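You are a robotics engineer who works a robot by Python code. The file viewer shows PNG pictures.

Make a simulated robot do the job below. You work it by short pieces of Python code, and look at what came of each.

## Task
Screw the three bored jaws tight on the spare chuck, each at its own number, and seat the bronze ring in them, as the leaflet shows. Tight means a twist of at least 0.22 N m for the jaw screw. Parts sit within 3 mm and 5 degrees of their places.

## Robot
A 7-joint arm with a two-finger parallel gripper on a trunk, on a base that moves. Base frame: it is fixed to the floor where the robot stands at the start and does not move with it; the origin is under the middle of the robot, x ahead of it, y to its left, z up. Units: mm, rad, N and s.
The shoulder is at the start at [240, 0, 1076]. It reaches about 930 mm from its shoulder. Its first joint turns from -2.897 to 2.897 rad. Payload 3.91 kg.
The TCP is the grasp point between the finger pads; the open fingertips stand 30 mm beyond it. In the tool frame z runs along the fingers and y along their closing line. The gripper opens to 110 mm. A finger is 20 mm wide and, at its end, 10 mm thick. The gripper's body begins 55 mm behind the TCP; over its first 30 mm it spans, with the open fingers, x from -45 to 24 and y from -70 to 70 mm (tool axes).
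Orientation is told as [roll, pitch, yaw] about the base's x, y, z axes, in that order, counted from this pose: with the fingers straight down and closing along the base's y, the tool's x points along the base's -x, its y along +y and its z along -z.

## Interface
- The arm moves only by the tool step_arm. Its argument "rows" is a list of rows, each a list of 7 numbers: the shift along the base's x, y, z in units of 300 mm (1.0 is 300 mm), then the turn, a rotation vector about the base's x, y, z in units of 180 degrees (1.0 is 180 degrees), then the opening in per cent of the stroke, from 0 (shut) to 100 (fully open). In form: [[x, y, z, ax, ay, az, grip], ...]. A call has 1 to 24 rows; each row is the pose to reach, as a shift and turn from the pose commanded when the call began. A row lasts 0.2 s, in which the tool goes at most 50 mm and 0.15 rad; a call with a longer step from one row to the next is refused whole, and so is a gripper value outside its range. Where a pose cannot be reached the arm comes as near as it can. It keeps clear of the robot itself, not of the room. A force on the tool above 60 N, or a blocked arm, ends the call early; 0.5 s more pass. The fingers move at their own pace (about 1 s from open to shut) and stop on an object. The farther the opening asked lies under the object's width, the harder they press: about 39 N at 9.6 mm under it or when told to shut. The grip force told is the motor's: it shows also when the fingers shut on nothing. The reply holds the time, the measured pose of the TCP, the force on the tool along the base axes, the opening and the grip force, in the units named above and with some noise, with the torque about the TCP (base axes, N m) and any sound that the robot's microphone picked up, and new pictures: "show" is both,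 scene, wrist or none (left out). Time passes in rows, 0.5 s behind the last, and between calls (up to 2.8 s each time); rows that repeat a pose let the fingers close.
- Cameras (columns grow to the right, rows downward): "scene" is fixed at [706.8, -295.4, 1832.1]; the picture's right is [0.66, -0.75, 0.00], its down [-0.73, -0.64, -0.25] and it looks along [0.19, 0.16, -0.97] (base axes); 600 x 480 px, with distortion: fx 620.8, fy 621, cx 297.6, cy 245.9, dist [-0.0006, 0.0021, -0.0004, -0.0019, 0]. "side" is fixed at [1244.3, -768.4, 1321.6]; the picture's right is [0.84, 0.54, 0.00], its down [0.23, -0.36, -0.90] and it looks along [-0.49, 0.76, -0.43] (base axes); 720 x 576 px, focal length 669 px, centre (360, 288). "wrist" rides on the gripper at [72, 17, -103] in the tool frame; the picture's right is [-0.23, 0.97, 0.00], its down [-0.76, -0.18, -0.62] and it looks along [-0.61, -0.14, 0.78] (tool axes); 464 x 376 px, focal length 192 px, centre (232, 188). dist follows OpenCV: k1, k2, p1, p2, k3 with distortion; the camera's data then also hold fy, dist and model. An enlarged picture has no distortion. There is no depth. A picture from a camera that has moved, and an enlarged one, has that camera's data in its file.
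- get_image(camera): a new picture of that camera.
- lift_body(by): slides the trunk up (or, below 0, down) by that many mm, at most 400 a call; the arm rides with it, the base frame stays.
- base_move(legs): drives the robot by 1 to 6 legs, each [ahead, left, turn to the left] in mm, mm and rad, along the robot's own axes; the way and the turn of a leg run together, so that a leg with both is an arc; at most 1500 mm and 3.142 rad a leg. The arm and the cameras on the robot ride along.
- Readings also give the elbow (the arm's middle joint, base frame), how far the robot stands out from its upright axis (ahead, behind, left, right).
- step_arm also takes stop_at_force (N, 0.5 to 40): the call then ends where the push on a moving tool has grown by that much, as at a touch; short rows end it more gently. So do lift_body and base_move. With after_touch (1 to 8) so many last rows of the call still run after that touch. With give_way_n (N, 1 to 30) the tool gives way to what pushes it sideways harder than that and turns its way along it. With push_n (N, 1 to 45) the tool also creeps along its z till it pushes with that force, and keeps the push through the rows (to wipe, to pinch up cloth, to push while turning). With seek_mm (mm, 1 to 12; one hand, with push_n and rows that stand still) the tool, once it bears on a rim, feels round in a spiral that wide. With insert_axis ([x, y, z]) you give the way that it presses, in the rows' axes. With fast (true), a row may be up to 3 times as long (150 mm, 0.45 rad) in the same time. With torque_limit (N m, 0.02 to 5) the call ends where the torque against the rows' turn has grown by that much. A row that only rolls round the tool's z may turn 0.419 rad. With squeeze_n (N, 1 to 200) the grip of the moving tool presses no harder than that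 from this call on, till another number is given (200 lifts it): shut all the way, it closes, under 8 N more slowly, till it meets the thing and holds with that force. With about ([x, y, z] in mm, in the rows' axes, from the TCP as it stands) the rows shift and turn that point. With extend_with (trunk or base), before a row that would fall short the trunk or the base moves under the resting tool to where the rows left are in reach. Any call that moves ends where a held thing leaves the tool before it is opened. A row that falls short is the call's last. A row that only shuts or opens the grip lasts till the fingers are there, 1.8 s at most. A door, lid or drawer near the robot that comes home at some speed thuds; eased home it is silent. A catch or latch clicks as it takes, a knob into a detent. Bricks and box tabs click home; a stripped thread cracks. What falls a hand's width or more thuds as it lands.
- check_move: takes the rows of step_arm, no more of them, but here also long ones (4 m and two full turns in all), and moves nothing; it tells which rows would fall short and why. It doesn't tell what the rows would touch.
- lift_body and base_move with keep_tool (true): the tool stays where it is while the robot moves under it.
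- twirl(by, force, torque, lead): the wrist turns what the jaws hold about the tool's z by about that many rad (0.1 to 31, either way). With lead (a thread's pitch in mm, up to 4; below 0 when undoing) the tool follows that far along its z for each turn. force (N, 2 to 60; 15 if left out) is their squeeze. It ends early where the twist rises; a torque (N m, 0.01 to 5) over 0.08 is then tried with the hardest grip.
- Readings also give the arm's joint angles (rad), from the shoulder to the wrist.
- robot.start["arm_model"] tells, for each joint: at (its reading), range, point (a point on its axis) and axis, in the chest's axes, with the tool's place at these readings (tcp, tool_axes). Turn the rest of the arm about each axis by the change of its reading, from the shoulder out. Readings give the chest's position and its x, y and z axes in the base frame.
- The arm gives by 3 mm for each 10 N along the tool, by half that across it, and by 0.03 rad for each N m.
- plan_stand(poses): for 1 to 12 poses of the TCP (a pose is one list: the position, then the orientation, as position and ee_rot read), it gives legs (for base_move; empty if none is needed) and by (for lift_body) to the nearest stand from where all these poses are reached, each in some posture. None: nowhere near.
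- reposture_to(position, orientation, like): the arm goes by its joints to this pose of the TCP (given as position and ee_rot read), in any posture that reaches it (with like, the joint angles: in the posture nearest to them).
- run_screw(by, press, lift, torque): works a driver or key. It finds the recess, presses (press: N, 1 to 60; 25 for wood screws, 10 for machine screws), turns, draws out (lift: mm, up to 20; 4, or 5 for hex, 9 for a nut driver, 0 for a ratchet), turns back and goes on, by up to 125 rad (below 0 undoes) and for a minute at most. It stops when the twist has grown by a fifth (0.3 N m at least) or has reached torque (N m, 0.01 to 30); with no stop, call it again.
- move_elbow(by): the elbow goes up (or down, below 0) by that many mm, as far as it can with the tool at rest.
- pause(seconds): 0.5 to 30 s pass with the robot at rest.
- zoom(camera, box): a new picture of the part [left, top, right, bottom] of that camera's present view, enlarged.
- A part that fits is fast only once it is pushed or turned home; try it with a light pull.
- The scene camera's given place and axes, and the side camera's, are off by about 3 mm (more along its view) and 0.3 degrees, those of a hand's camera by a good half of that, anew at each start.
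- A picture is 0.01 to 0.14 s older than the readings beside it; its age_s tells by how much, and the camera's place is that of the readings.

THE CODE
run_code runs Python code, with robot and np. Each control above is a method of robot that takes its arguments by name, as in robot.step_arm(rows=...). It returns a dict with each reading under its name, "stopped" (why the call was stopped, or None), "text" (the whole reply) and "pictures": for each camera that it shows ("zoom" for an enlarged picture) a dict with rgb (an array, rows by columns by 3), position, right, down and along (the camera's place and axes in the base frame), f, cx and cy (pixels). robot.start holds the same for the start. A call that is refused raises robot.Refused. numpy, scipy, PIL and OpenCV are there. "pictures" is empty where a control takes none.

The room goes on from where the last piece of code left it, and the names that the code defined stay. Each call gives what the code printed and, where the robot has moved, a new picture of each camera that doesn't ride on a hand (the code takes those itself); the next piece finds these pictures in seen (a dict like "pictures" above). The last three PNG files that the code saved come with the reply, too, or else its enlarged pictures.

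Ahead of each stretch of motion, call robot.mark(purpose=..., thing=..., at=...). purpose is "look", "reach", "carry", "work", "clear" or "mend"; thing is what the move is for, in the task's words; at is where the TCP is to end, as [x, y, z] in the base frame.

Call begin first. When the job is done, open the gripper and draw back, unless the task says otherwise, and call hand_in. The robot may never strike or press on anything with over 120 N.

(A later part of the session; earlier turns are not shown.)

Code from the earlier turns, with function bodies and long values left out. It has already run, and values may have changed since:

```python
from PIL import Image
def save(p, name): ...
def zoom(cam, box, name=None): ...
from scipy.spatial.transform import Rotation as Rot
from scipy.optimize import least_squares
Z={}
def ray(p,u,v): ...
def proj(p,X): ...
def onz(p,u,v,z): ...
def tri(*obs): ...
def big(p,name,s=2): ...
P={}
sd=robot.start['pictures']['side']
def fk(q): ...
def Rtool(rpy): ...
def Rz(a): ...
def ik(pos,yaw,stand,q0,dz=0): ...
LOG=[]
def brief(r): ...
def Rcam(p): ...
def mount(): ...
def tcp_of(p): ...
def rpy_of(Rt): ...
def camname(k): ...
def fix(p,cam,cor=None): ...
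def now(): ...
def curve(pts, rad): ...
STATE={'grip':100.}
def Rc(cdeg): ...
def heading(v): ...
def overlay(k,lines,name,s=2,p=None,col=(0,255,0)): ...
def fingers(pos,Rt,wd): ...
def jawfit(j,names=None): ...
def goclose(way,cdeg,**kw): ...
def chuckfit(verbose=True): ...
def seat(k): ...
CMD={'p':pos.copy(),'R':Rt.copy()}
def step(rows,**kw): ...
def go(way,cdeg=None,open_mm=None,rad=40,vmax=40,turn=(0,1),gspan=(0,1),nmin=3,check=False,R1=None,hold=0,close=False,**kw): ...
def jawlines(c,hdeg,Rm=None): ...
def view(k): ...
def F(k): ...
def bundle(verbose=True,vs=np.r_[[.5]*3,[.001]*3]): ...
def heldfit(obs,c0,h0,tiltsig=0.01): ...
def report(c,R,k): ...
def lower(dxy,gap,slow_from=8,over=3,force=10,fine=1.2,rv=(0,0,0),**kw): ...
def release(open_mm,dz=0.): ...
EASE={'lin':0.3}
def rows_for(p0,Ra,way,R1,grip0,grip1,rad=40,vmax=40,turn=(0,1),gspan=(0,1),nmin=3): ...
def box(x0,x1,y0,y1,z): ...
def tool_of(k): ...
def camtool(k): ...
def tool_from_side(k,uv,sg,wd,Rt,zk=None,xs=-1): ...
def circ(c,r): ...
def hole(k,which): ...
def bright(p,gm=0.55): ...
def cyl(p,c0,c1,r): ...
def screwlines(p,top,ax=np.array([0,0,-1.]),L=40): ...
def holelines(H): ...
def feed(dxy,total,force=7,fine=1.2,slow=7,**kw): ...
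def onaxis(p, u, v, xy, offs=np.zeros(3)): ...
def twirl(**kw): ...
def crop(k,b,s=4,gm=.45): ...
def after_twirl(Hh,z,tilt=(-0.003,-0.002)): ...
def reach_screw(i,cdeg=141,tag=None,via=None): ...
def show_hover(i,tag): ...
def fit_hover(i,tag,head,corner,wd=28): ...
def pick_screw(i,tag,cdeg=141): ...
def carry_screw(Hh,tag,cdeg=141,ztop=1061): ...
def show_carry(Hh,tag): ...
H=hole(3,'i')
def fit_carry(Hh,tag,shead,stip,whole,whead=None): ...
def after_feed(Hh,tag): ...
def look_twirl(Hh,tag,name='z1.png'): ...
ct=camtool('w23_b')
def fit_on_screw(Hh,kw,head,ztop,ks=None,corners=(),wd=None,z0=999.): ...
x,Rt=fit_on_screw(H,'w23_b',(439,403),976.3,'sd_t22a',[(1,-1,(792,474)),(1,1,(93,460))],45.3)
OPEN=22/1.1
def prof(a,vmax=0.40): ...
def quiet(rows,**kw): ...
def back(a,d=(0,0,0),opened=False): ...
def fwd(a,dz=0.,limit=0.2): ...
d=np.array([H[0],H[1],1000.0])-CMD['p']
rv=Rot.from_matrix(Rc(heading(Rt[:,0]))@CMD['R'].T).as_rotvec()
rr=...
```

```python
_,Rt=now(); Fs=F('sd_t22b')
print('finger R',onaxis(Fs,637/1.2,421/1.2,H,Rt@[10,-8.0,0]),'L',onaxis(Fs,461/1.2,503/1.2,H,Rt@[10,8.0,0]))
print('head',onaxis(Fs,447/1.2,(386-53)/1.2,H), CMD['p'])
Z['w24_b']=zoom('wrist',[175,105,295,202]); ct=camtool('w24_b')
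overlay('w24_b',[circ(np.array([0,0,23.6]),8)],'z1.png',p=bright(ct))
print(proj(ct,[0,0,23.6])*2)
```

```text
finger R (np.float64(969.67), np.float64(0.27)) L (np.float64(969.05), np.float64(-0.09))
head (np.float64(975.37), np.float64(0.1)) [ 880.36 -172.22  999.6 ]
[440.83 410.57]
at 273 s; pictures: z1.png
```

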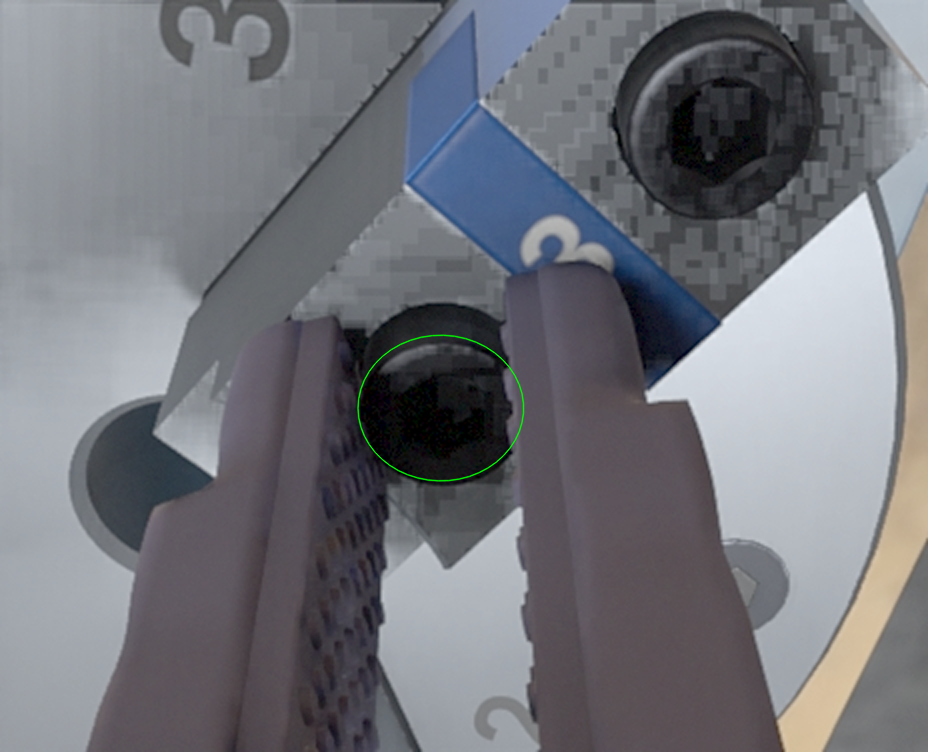

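```python
def slow(a,dr,limit):
    n=min(24,int(np.ceil(a/dr))); return quiet([[0,0,0,0,0,-dr*i/np.pi,0.] for i in range(1,n+1)],torque_limit=limit)
rr=back(3.95,d=(0,0,1.0))
if rr['stopped'] is None: rr=fwd(4.1,dz=-0.4)
if rr['stopped'] is None: rr=back(4.1,d=(0,0,0.3))
if rr['stopped'] is None: rr=fwd(2.6,dz=-0.3)
y0=heading(now()[1][:,0])
if rr['stopped'] is None: rr=slow(1.5,0.065,0.12)
print('slow turn',np.radians((y0-heading(now()[1][:,0]))%360))
look_twirl(H,'22c')
```

```text
t 276.4 [881.1, -171.8, 999.3] [0.0, 0.0, 0.566] F [-0.5, -0.4, 0.0] T [0.02, 0.04, 0.06] w 13.5 q7 -1.993  []
t 279.3 [880.5, -171.2, 997.6] [0.002, -0.001, 2.743] F [1.1, -0.3, 0.3] T [0.02, 0.02, 0.02] w 13.4 q7 2.049  []
t 283.5 [879.6, -171.5, 999.1] [0.002, -0.002, 0.561] F [0.8, -0.8, 0.5] T [-0.01, -0.02, 0.04] w 13.4 q7 -1.99  []
t 285.5 [880.2, -171.3, 998.7] [-0.002, 0.002, -2.041] F [-0.6, -0.3, -0.6] T [-0.05, -0.06, 0.0] w 13.4 q7 0.555  []
t 290.6 [880.2, -171.4, 998.4] [0.002, 0.002, 2.83] F [-0.8, -0.7, 0.3] T [0.03, -0.01, -0.11] w 13.4 q7 1.962 stopped in row 23: the torque grew by the amount asked; the commanded pose is now the measured one []
slow turn 1.4125057424228735
at 291 s; pictures: scene, side, z1.png
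```

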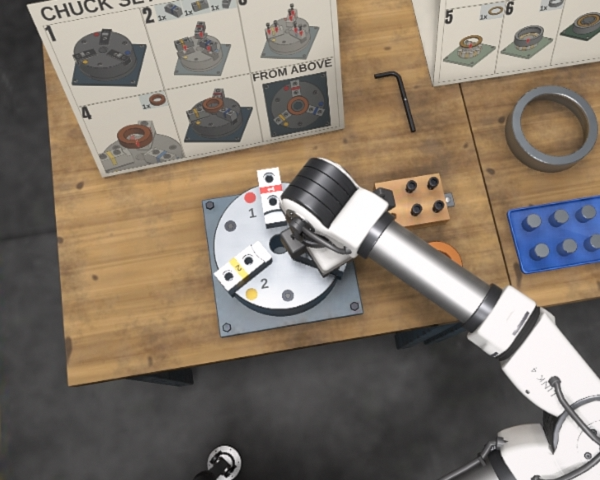

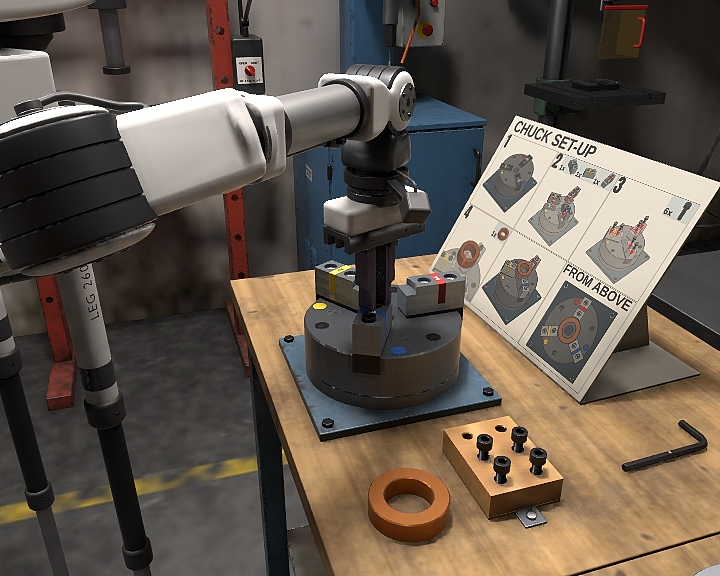

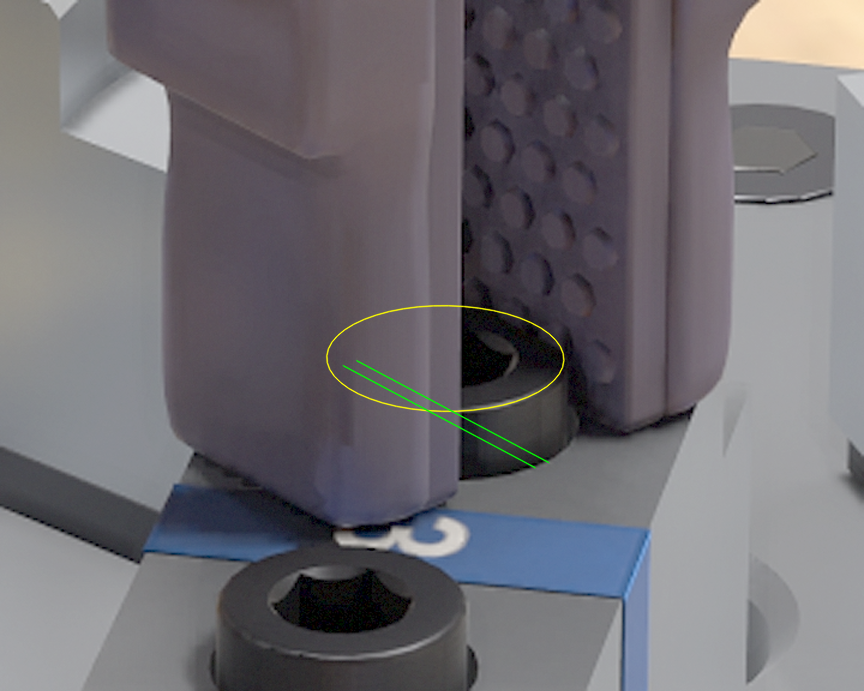

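```python
def nudge(a,n=2): return quiet([[0,0,0,0,0,-a*i/n/np.pi,0.] for i in range(1,n+1)])
tot=0
for k in range(7):
    rr=nudge(0.06); tot+=0.06
    if abs(rr['wrist_torque'][2])>0.31: break
print(tot)
look_twirl(H,'22d')
```

```text
t 291.4 [880.2, -171.4, 998.4] [0.001, 0.001, 2.783] F [0.4, 0.6, -0.5] T [-0.03, -0.02, 0.21] w 13.5 q7 2.019  []
t 292.0 [880.0, -171.4, 998.4] [-0.002, 0.004, 2.725] F [2.8, 1.3, -0.4] T [0.02, -0.05, 0.28] w 13.5 q7 2.075  []
t 292.6 [879.9, -171.3, 998.4] [-0.001, 0.004, 2.666] F [2.9, 1.3, 0.0] T [0.06, -0.12, 0.35] w 13.6 q7 2.129  []
0.18
at 293 s; pictures: scene, side, z1.png
```

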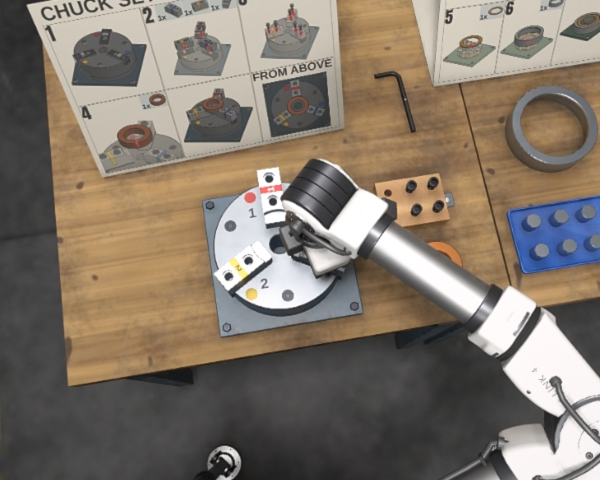

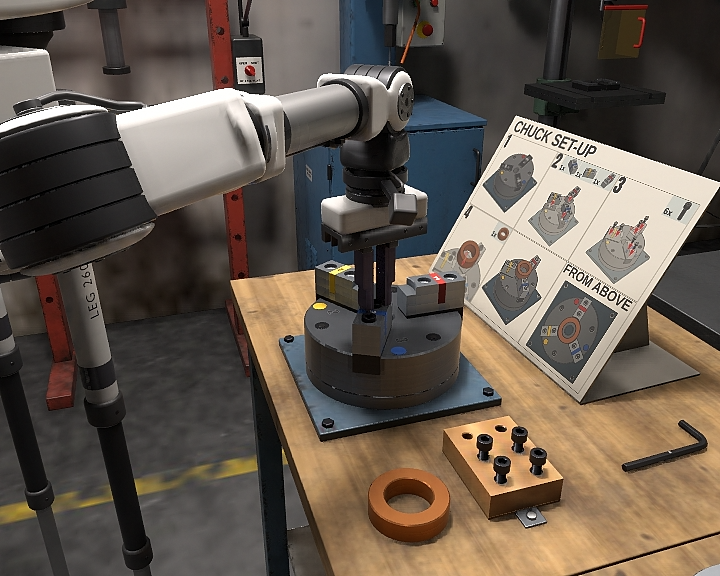

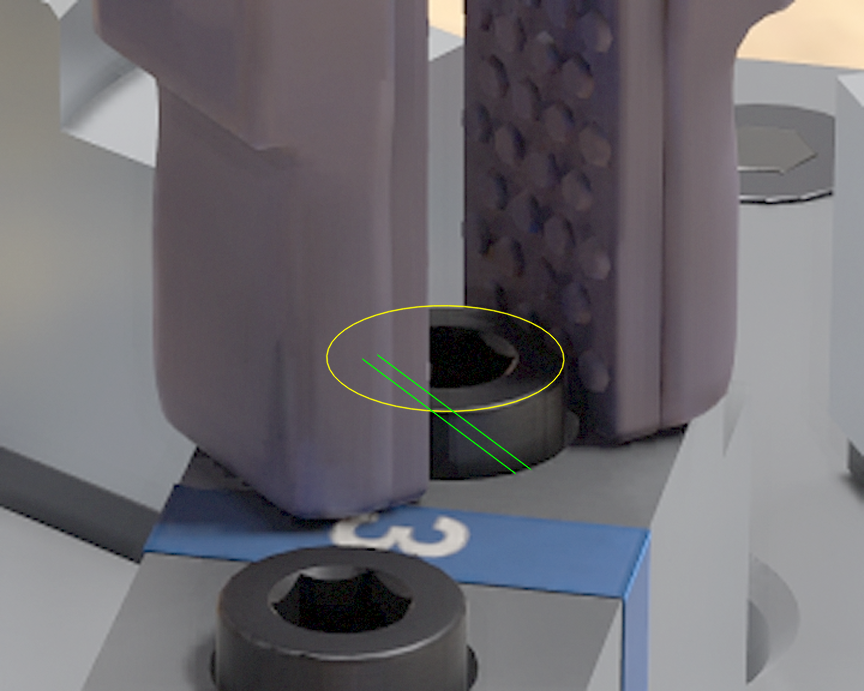

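```python
def reach_screw(i,cdeg=141,tag=None):
    p=CMD['p'].copy(); s=P[f's{i}']
    robot.mark(purpose='clear',thing='jaw screw',at=[float(p[0]),float(p[1]),1015])
    quiet([[0,0,0,0,0,0,OPEN]])
    robot.mark(purpose='reach',thing='jaw screw',at=[float(s[0]),float(s[1]),914.5])
    u=(s-p)[:2]; u/=np.linalg.norm(u); EASE['lin']=0.1
    way=[[p[0],p[1],1012],[p[0]+18*u[0],p[1]+18*u[1],1022],[s[0],s[1],1010],[s[0],s[1],933]]
    # turn the way that keeps the last joint off its limit
    q7=LOG[-1]['joint angles'][6]; a=np.radians((cdeg-heading(CMD['R'][:,0]))%360)
    if q7-a<-2.6: a-=2*np.pi
    nrot=int(np.ceil(abs(a)/0.14+1))
    rows=rows_for(p,CMD['R'],way,CMD['R'],OPEN,28/1.1,rad=[6,18,50],vmax=32,gspan=(.15,.6),nmin=min(22,nrot+1))
    n=len(rows); w=np.ones(n); w[0]=0.5; w[-1]=0.3 if n>nrot else 0.6; fr=np.cumsum(w)/w.sum()
    Rend=Rc(cdeg); Rres=Rot.from_matrix(Rend@(Rz(a)@CMD['R']).T).as_rotvec()
    for k in range(n): rows[k][3:6]=list((Rot.from_rotvec(Rres*fr[k])*Rot.from_rotvec([0,0,a*fr[k]])).as_rotvec()/np.pi)
    rows+=[rows[-1][:]]*2
    rr=step(rows)
    Z[f'w{tag}_a']=zoom('wrist',[170,95,300,200])
    uv=proj(F('sd_i0') | dict(f=sd['f'],cx=sd['cx'],cy=sd['cy']),s+[0,0,8]); u0,v0=int(uv[0]),int(uv[1])
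    Z[f'sd_r{tag}']=zoom('side',[u0-60,v0-48,u0+60,v0+48])
    return rr
rr=reach_screw(1,tag=25); show_hover(1,25)
Z['sd_c3']=zoom('side',[330,280,410,344],'z3.png')
```

```text
t 293.3 [880.3, -172.4, 999.3] [0.0, 0.005, 2.657] F [-0.3, -0.7, -1.0] T [-0.01, -0.01, -0.02] w 21.5 q7 2.14  ['mean force: [1.36, 1.0, 0.24]']
t 298.2 pos [1080.4, -208.2, 929.8] rot [-0.003, 0.006, -0.673] F [-0.1, -0.7, 1.3] T [-0.01, 0.0, 0.0] w 27.6 gf 0.0 stopped None
   q [0.387, 1.621, -1.459, 1.552, -1.517, 1.684, -1.307] elbow [903.9, -521.6, 1093.5] chest [460.5, -414.3, 1071.1]
    ['mean force: [0.13, -0.63, -0.11]', "joints allow a turn about the tool's z of: [4.363, -1.571]"]
   tcp [1079.15 -208.1   930.52] rpy [ -0.22   0.19 -38.59]  err [ 0.18  0.73 -2.48] [-0.05  0.29  0.41]
expected head centre px [442.82 381.28] finger R corner [706.12 449.41]
at 298 s; pictures: scene, side, z1.png, z2.png, z3.png
```

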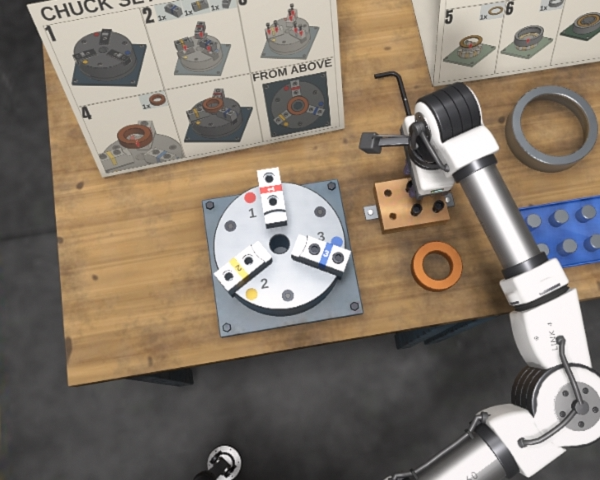

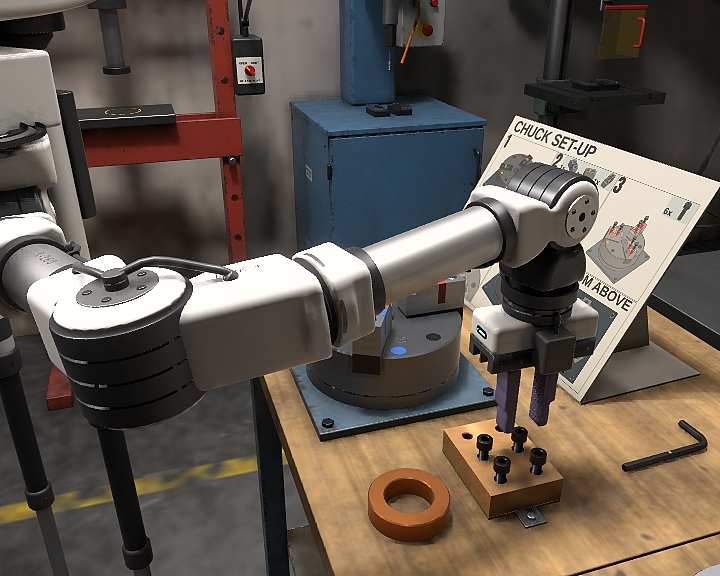

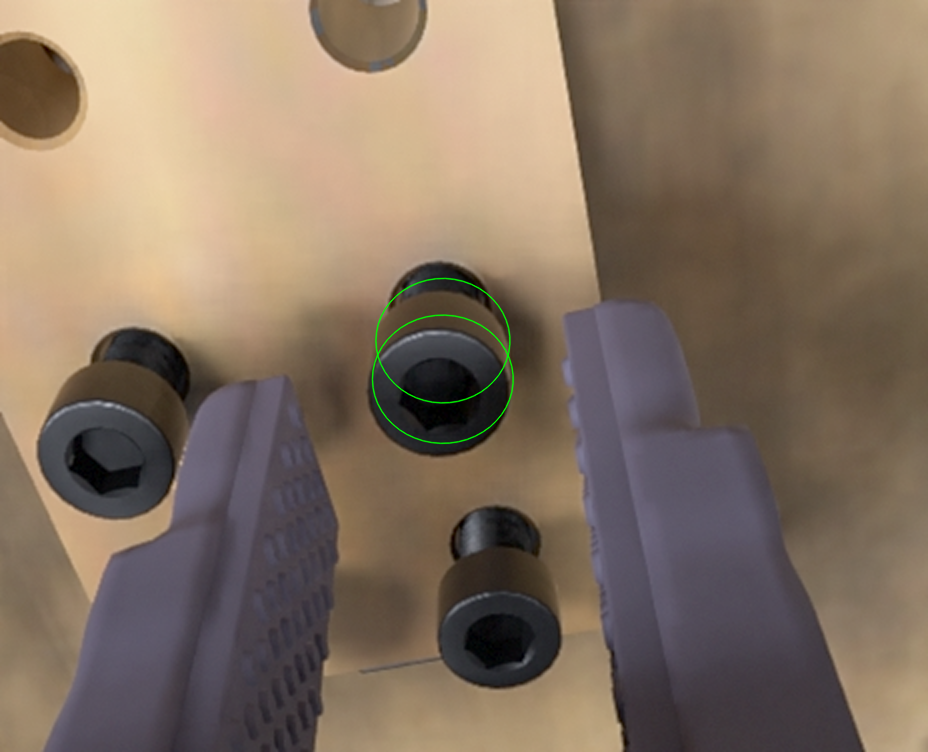

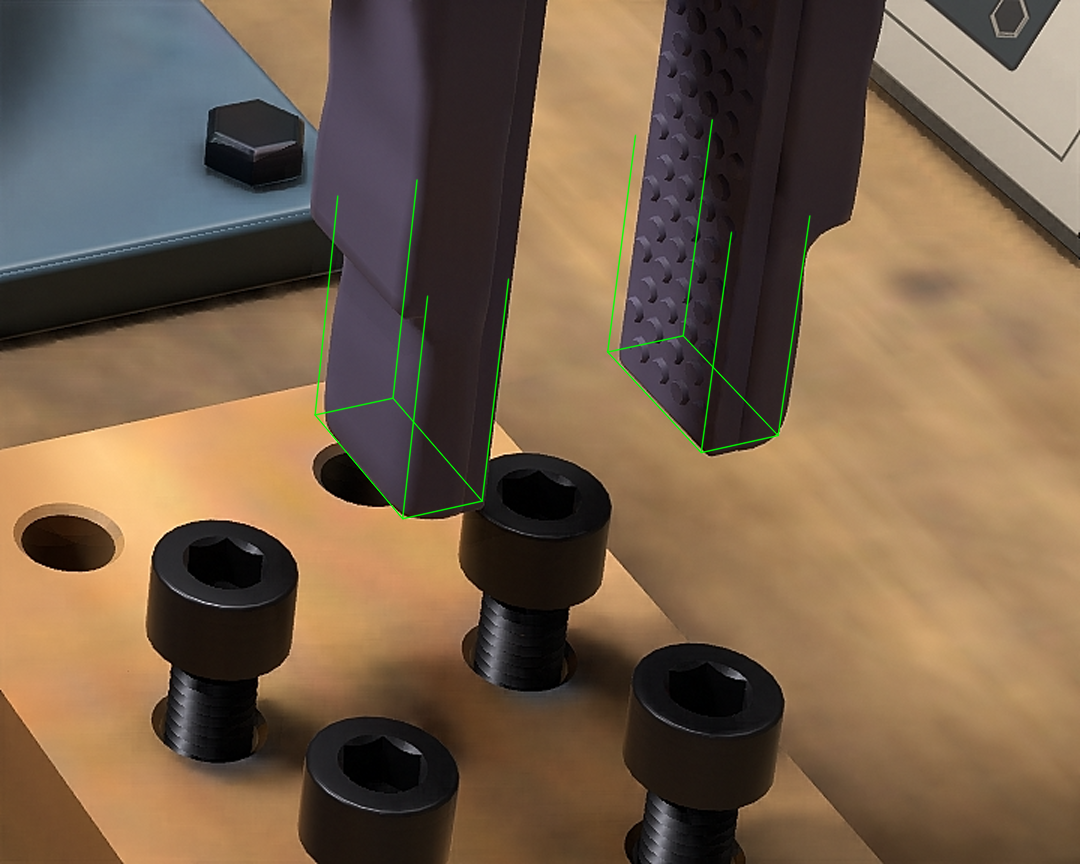

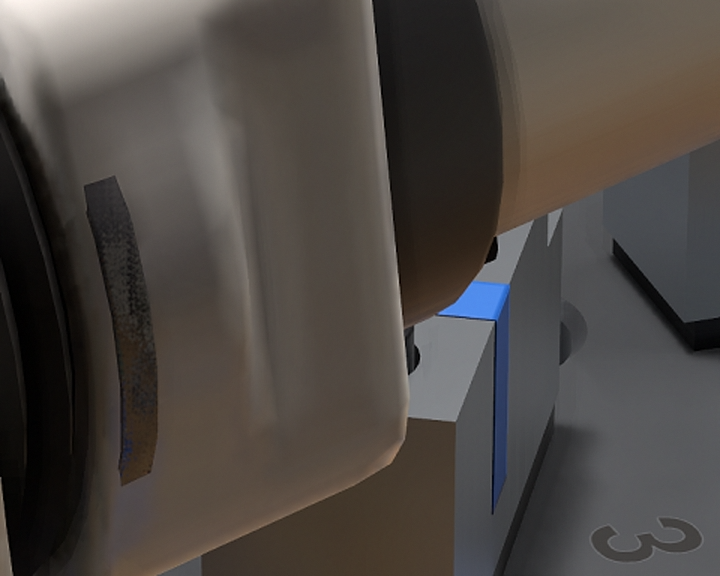

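```python
fit_hover(1,25,(439.5,393),(709,455),27.8)
rr=pick_screw(1,25)
H=hole(1,'o')
rr=carry_screw(H,25); show_carry(H,25)
```

```text
true - cmd [ 0.26  0.96 -1.29] res [-1.09 -0.47  0.09  0.32 -0.86 -0.86 -0.04]
t 300.2 pos [1078.9, -210.9, 914.6] rot [0.007, 0.003, -0.684] F [0.7, 1.0, 0.0] T [-0.01, 0.0, -0.04] w 15.3 gf 38.7 stopped None
   q [0.403, 1.6, -1.478, 1.574, -1.539, 1.656, -1.293] elbow [901.6, -525.4, 1083.0] chest [460.6, -414.2, 1071.1]
    ['mean force: [-0.13, -0.02, 0.03]', "joints allow a turn about the tool's z of: [4.363, -1.571]"]
   tcp [1077.41 -210.13  915.  ] rpy [  0.33   0.08 -39.19]  err [-1.55 -1.3   0.46] [ 0.31 -0.14 -0.2 ]
t 304.5 pos [917.8, -51.6, 1045.6] rot [0.009, 0.003, -0.684] F [0.5, 0.0, -0.7] T [0.0, 0.01, 0.0] w 15.3 gf 39.2 stopped None
   q [0.07, 1.866, -1.377, 1.655, -1.26, 1.723, -0.829] elbow [902.9, -410.8, 1185.6] chest [461.5, -414.2, 1071.0]
    ['mean force: [-0.15, 0.01, -0.18]', "joints allow a turn about the tool's z of: [3.84, -2.094]"]
   tcp [ 917.19  -51.98 1046.4 ] rpy [  0.43   0.14 -39.25]  err [-1.38 -1.62  0.4 ] [ 0.42 -0.16 -0.25]
side: head [558.17 184.58] tip [536.86 569.09]  wrist: head [487.19 576.24] tip [488.03 270.21] hole floor [482.11 212.7 ]
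at 305 s; pictures: scene, side, z1.png, z2.png
```

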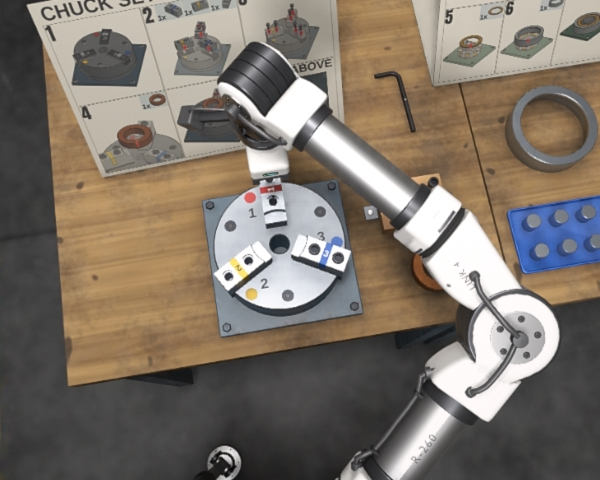

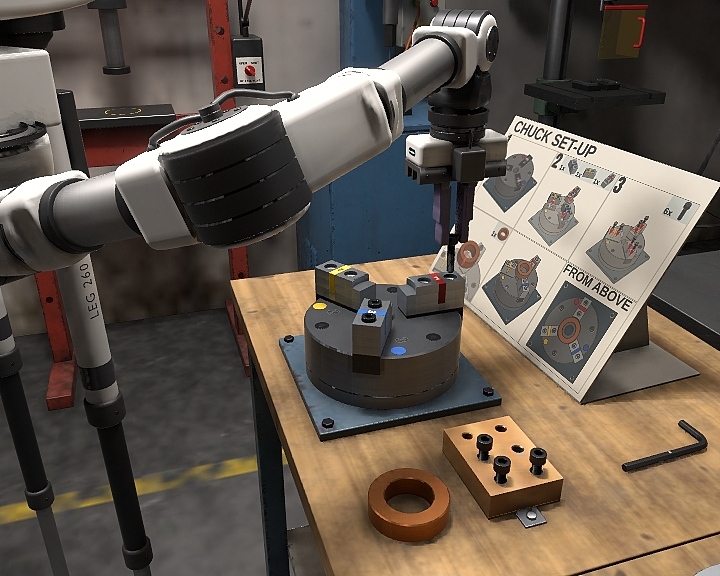

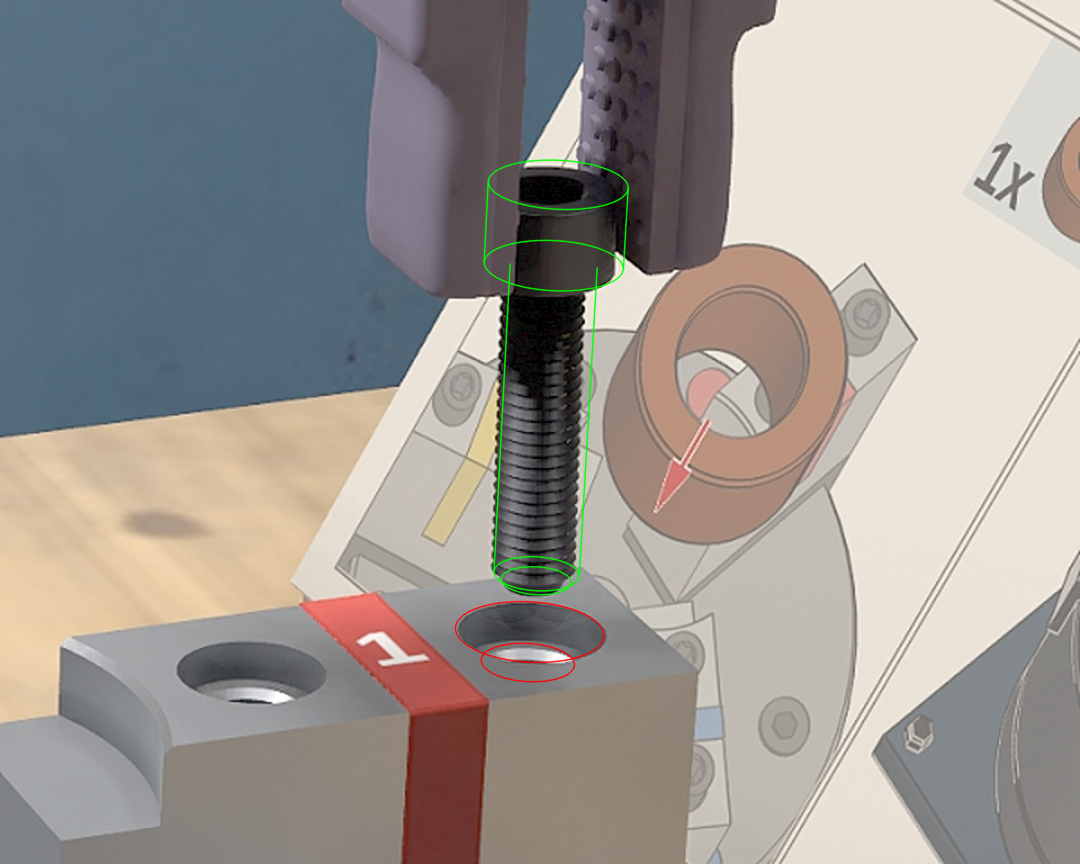

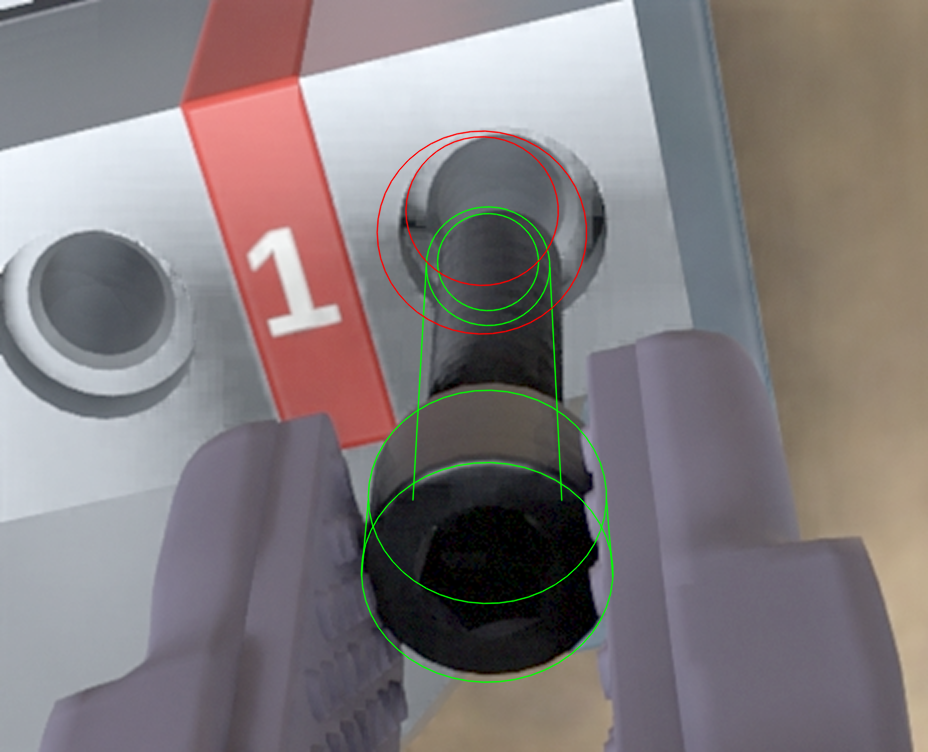

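```python
def feed(dxy,total,force=7,fine=1.2,slow=7,rv=(0,0,0),**kw):
    g=STATE['grip']; zs=[];z=0; rv=np.array(rv,float)
    for dz in (2.5,3.5,3.5,3.5): z+=dz; zs.append(z)
    n=int(np.ceil((total-slow-z)/4.6)); zs+=list(np.linspace(z,total-slow,n+1)[1:])
    n=int(np.ceil(slow/fine)); zs+=list(np.linspace(total-slow,total,n+1)[1:]); zs+=[total]*2
    rows=[]
    for i,z in enumerate(zs):
        a=min(1,(i+1)/2); rows.append([dxy[0]*a/300,dxy[1]*a/300,-z/300,*(rv*a/np.pi),g])
    return step(rows,stop_at_force=force,**kw)
dxy,tot=fit_carry(H,25,(547,190),None,(503,209),(487,567))
_,Rt=now(); tilt=Rot.from_matrix(Rt@Rc(141).T).as_rotvec(); tilt[2]=0
dxy=(H-CMD['p'])[:2]-0.3*Rt[:2,1]-0.2*Rt[:2,0]; print(dxy,tot,tilt)
rr=feed(dxy,tot,rv=-0.8*tilt); after_feed(H,25)
```

```text
true - cmd [-1.05 -1.32 -0.1 ] in hand [ 0.31 21.38] res [-1.05 -0.2  -0.35 -0.44 -0.05  0.45  0.97 -1.56  0.04 -0.46  0.6 ]
[1.01 0.96] 45.119236026711064 [ 0.01 -0.    0.  ]
t 308.3 pos [919.0, -49.8, 1002.3] rot [-0.004, -0.003, -0.684] F [0.8, -0.5, 1.5] T [-0.1, 0.03, 0.0] w 15.3 gf 38.5 stopped None
   q [0.07, 1.815, -1.442, 1.693, -1.312, 1.672, -0.815] elbow [910.4, -407.2, 1160.2] chest [461.4, -414.3, 1071.0]
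    ['mean force: [0.79, 0.32, 2.49]', "joints allow a turn about the tool's z of: [3.84, -2.094]"]
   tcp [ 918.67  -49.86 1002.64] rpy [ -0.23  -0.37 -39.23]  err [0.13 0.86 1.86] [-0.08 -0.27 -0.23]
at 308 s; pictures: scene, side, z1.png, z2.png
```

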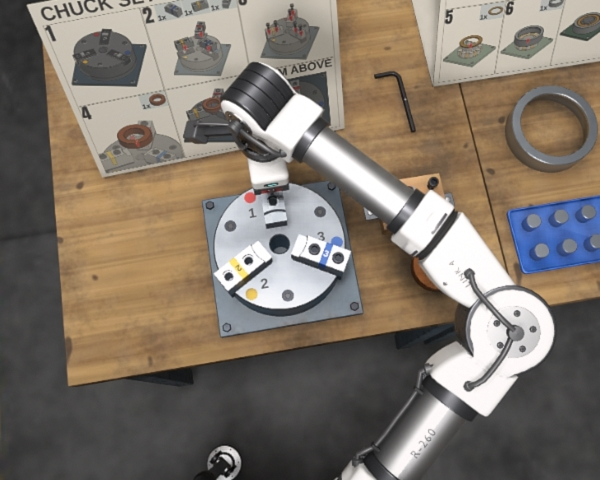

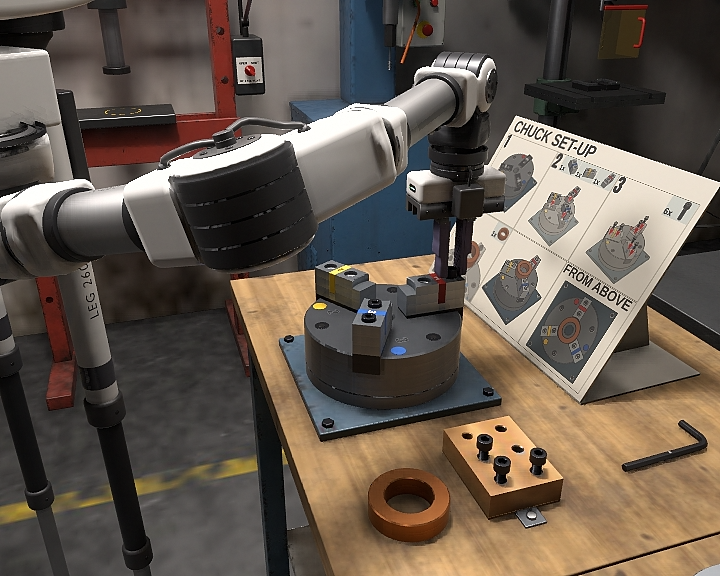

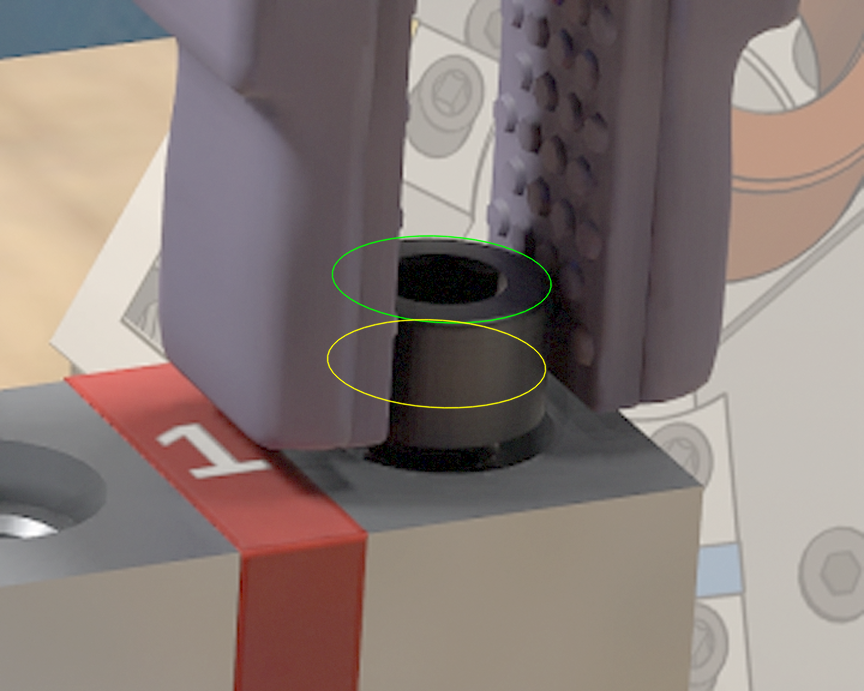

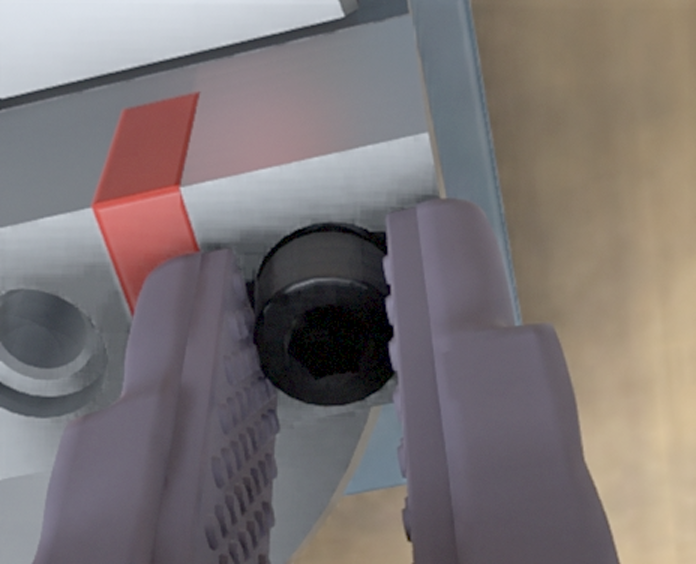

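```python
def look_twirl(Hh,tag,name='z1.png',turned=None):
    uv=proj(F('sd_i0') | dict(f=sd['f'],cx=sd['cx'],cy=sd['cy']),Hh+[0,0,5]); u0,v0=int(uv[0]),int(uv[1])
    k=f'sd_t{tag}'; Z[k]=zoom('side',[u0-25,v0-20,u0+25,v0+20]); Fs=F(k); _,Rt=now(); wd=LOG[-1]['gripper_width']
    fl=[np.array([[10,s*(wd/2+.6),29.7],[-10,s*(wd/2+.6),29.7]])@Rt.T+[Hh[0],Hh[1],CMD['p'][2]] for s in(-1,1)]
    L=[(circ(Hh+[0,0,4.9],8),(255,255,0))]+[(l,(0,255,0)) for l in fl]
    if turned is not None: L.append((circ(Hh+[0,0,11.65-turned*1.5/2/np.pi],8),(0,255,255)))
    overlay(k,L,name,s=1.2,p=bright(Fs,.5))
TURN={'a':0.}
def first_strokes(Hh):
    robot.mark(purpose='work',thing='jaw screw',at=[float(Hh[0]),float(Hh[1]),999.5])
    q7=LOG[-1]['joint angles'][6]; a=2.04-q7
    rr=fwd(a,dz=-a*0.2387,limit=0.2); TURN['a']=a
    assert rr['stopped'] is None
    stroke(Hh)
def stroke(Hh,a=4.08,z0=1000.35):
    rr=back(4.08,d=np.array([Hh[0],Hh[1],z0])-CMD['p']); assert rr['stopped'] is None and 12.5<rr['gripper_width']<16.5
    rr=fwd(a,dz=-0.7*a/4.08,limit=0.2); TURN['a']+=a; assert rr['stopped'] is None
first_strokes(H); print(TURN); look_twirl(H,'25a',turned=TURN['a'])
```

```text
t 310.6 [919.3, -48.8, 999.5] [-0.002, -0.005, 2.741] F [-2.2, -2.3, 3.2] T [-0.02, -0.03, 0.05] w 15.3 q7 2.011  []
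t 315.0 [917.9, -50.4, 999.3] [-0.001, -0.006, 0.546] F [1.1, -0.4, -0.3] T [-0.02, 0.02, -0.01] w 15.2 q7 -2.025  []
t 317.9 [918.0, -50.0, 999.0] [0.003, -0.005, 2.744] F [-2.1, -3.3, 0.0] T [-0.02, -0.02, -0.01] w 15.2 q7 2.005  []
{'a': 6.9350000000000005}
at 318 s; pictures: scene, side, z1.png
```

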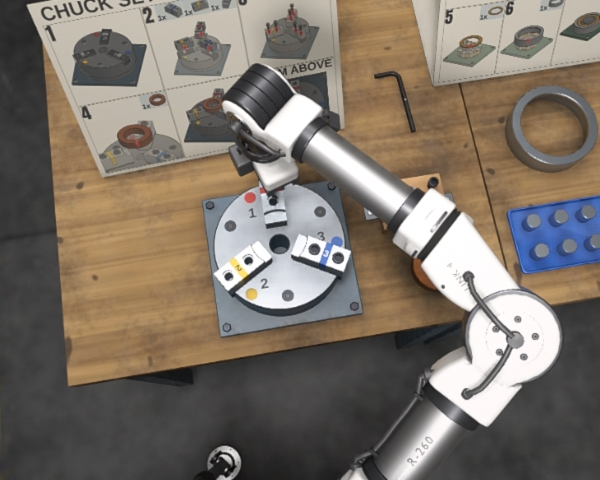

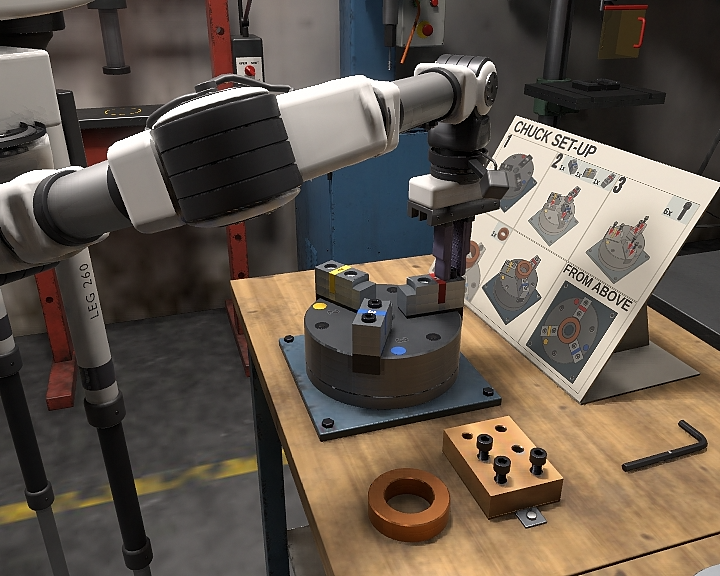

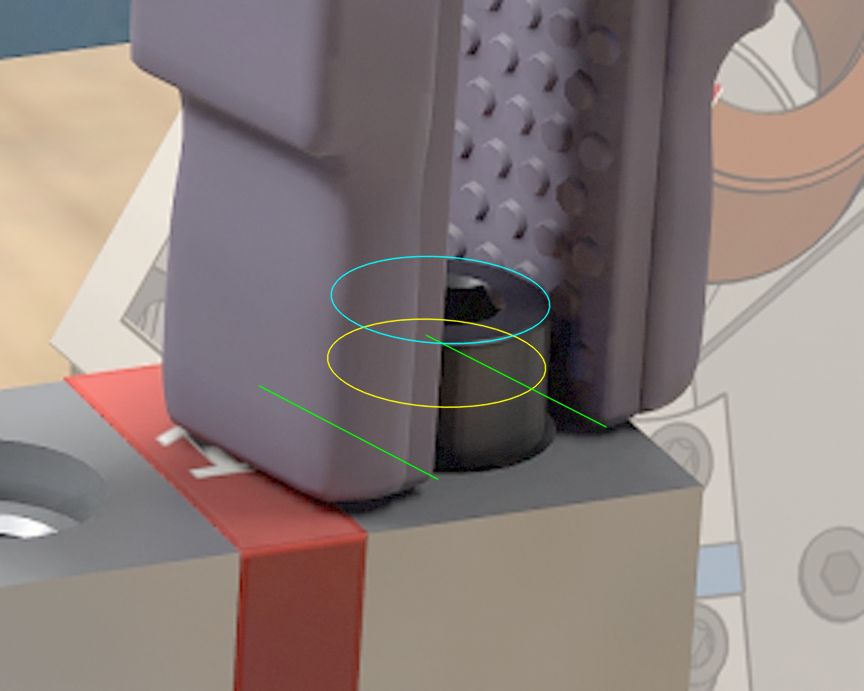

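```python
def finish(Hh,tag,fast_to=27.35):
    while TURN['a']<fast_to-0.5: stroke(Hh,a=min(4.08,fast_to-TURN['a']))
    q7=LOG[-1]['joint angles'][6]
    rr=back(q7+2.0,d=np.array([Hh[0],Hh[1],999.75])-CMD['p']); assert rr['stopped'] is None
    y0=heading(now()[1][:,0])
    for k in range(2):
        rr=slow(1.68,0.07,0.15)
        if rr['stopped']: break
    assert rr['stopped'] and 'torque' in rr['stopped']
    TURN['a']+=np.radians((y0-heading(now()[1][:,0]))%360); print('seat at',TURN['a'])
    for k in range(7):
        a=0.11 if k==0 else 0.05
        rr=nudge(a); TURN['a']+=a
        if rr['wrist_torque'][2]>0.325: break
    print('total',TURN['a'],'twist',rr['wrist_torque'][2]); look_twirl(Hh,tag)
finish(H,'25b')
```

```text
t 322.1 [919.9, -49.8, 999.5] [0.002, -0.002, 0.537] F [0.0, -0.6, -0.1] T [0.01, 0.04, -0.01] w 15.1 q7 -2.021  []
t 324.9 [918.3, -50.1, 998.1] [0.001, -0.006, 2.741] F [-1.5, -2.8, 0.3] T [-0.06, 0.06, -0.01] w 14.4 q7 2.005  []
t 329.1 [917.3, -49.5, 999.3] [0.001, 0.001, 0.536] F [-0.6, 0.2, 2.1] T [-0.03, 0.05, -0.02] w 14.7 q7 -2.023  []
t 331.9 [917.4, -51.1, 1000.6] [0.001, -0.005, 2.745] F [-1.3, -1.4, 3.6] T [-0.02, 0.01, 0.02] w 13.3 q7 2.002  []
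t 336.3 [919.9, -49.8, 999.2] [0.002, -0.007, 0.541] F [-0.2, -0.1, 0.8] T [-0.01, -0.01, 0.01] w 13.4 q7 -2.025  []
t 339.1 [917.1, -50.1, 999.1] [0.004, -0.004, 2.742] F [-2.9, -1.1, 0.4] T [0.0, 0.08, 0.01] w 13.3 q7 2.0  []
t 343.3 [918.2, -48.5, 1001.2] [0.0, -0.003, 0.543] F [0.1, -0.4, 1.1] T [0.04, -0.01, -0.01] w 13.3 q7 -2.025  []
t 346.1 [918.6, -49.0, 999.2] [-0.001, -0.008, 2.741] F [-0.9, -2.1, 0.6] T [0.04, 0.06, -0.01] w 13.3 q7 2.007  []
t 350.5 [919.4, -49.6, 1000.4] [0.002, -0.005, 0.541] F [0.4, 0.6, 0.3] T [0.09, 0.02, 0.03] w 13.4 q7 -2.023  []
t 353.3 [918.3, -49.8, 998.8] [-0.001, -0.007, 2.742] F [-2.5, -1.5, -0.1] T [0.0, 0.03, -0.01] w 13.3 q7 2.009  []
t 357.3 [919.5, -50.2, 999.8] [0.002, -0.004, 0.471] F [0.6, -0.8, -0.2] T [-0.02, -0.03, 0.03] w 13.3 q7 -1.955  []
t 360.2 [919.2, -50.5, 999.6] [0.001, -0.005, -0.288] F [-0.2, -0.4, 0.6] T [-0.05, -0.05, -0.13] w 13.3 q7 -1.206 stopped in row 12: the torque grew by the amount asked; the commanded pose is now the measured one []
seat at 28.09317474698121
t 361.1 [919.0, -50.5, 999.6] [0.0, -0.006, -0.383] F [-1.1, 0.1, 0.4] T [-0.01, 0.0, 0.3] w 13.4 q7 -1.11  []
t 361.8 [919.0, -50.5, 999.6] [-0.001, -0.004, -0.431] F [-0.5, -0.9, 1.3] T [0.03, 0.0, 0.36] w 13.3 q7 -1.065  []
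total 28.25317474698121 twist 0.36
at 362 s; pictures: scene, side, z1.png
```

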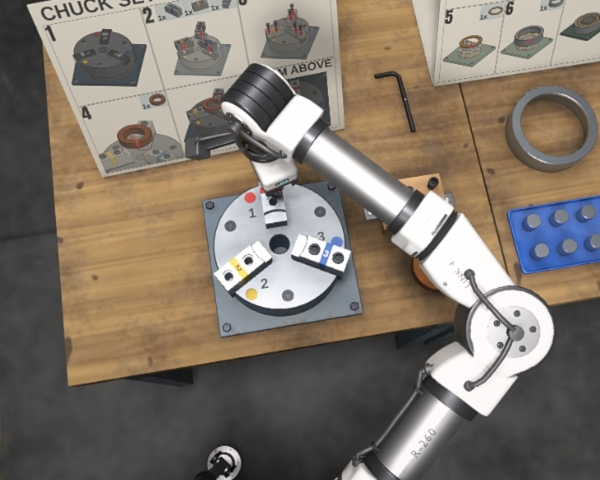

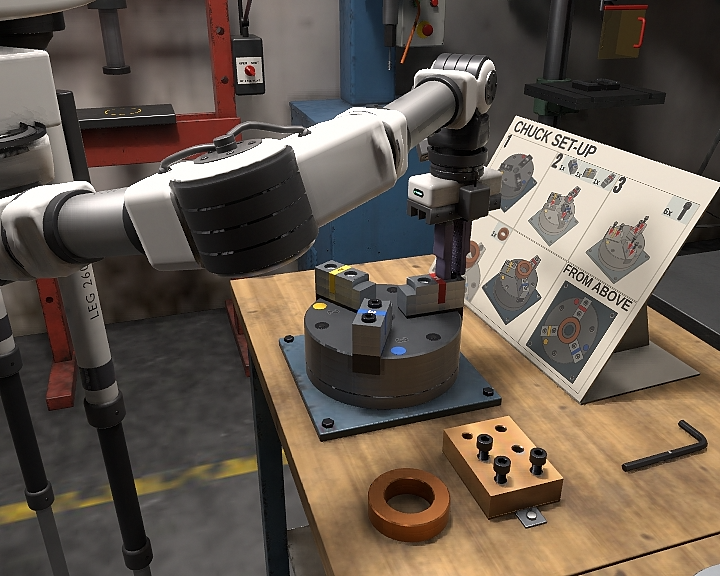

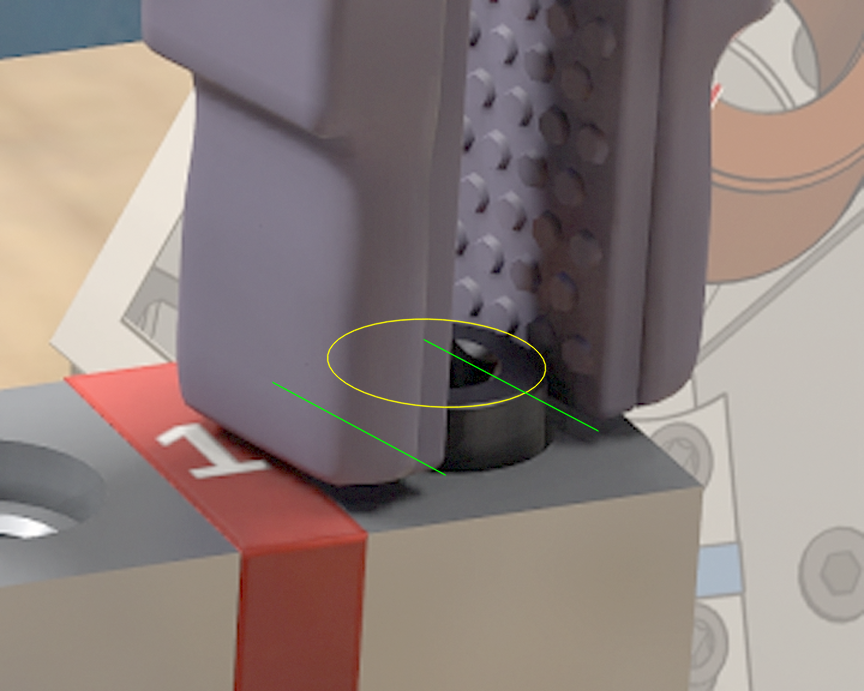

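```python
CMD['p'][2]+=0.7
rr=reach_screw(4,tag=26); show_hover(4,26)
```

```text
t 362.5 [919.5, -50.3, 999.7] [-0.001, -0.004, -0.439] F [0.1, -0.5, 0.0] T [0.0, 0.01, 0.01] w 22.6 q7 -1.058  ['mean force: [-0.4, -0.54, -0.19]']
t 366.0 pos [1055.1, -238.3, 931.7] rot [0.002, 0.002, -0.677] F [-0.3, 0.1, 0.6] T [-0.02, 0.04, 0.01] w 28.6 gf 0.1 stopped None
   q [0.504, 1.684, -1.506, 1.7, -1.45, 1.618, -1.272] elbow [887.0, -562.2, 1115.0] chest [460.0, -414.0, 1071.3]
    ['mean force: [-0.12, 0.03, -0.33]', "joints allow a turn about the tool's z of: [4.363, -1.745]"]
   tcp [1053.91 -240.02  931.85] rpy [  0.04   0.03 -38.85]  err [ 0.17 -0.37 -1.15] [ 0.05 -0.01  0.15]
expected head centre px [442.82 381.7 ] finger R corner [707.15 454.63]
at 366 s; pictures: scene, side, z1.png, z2.png
```

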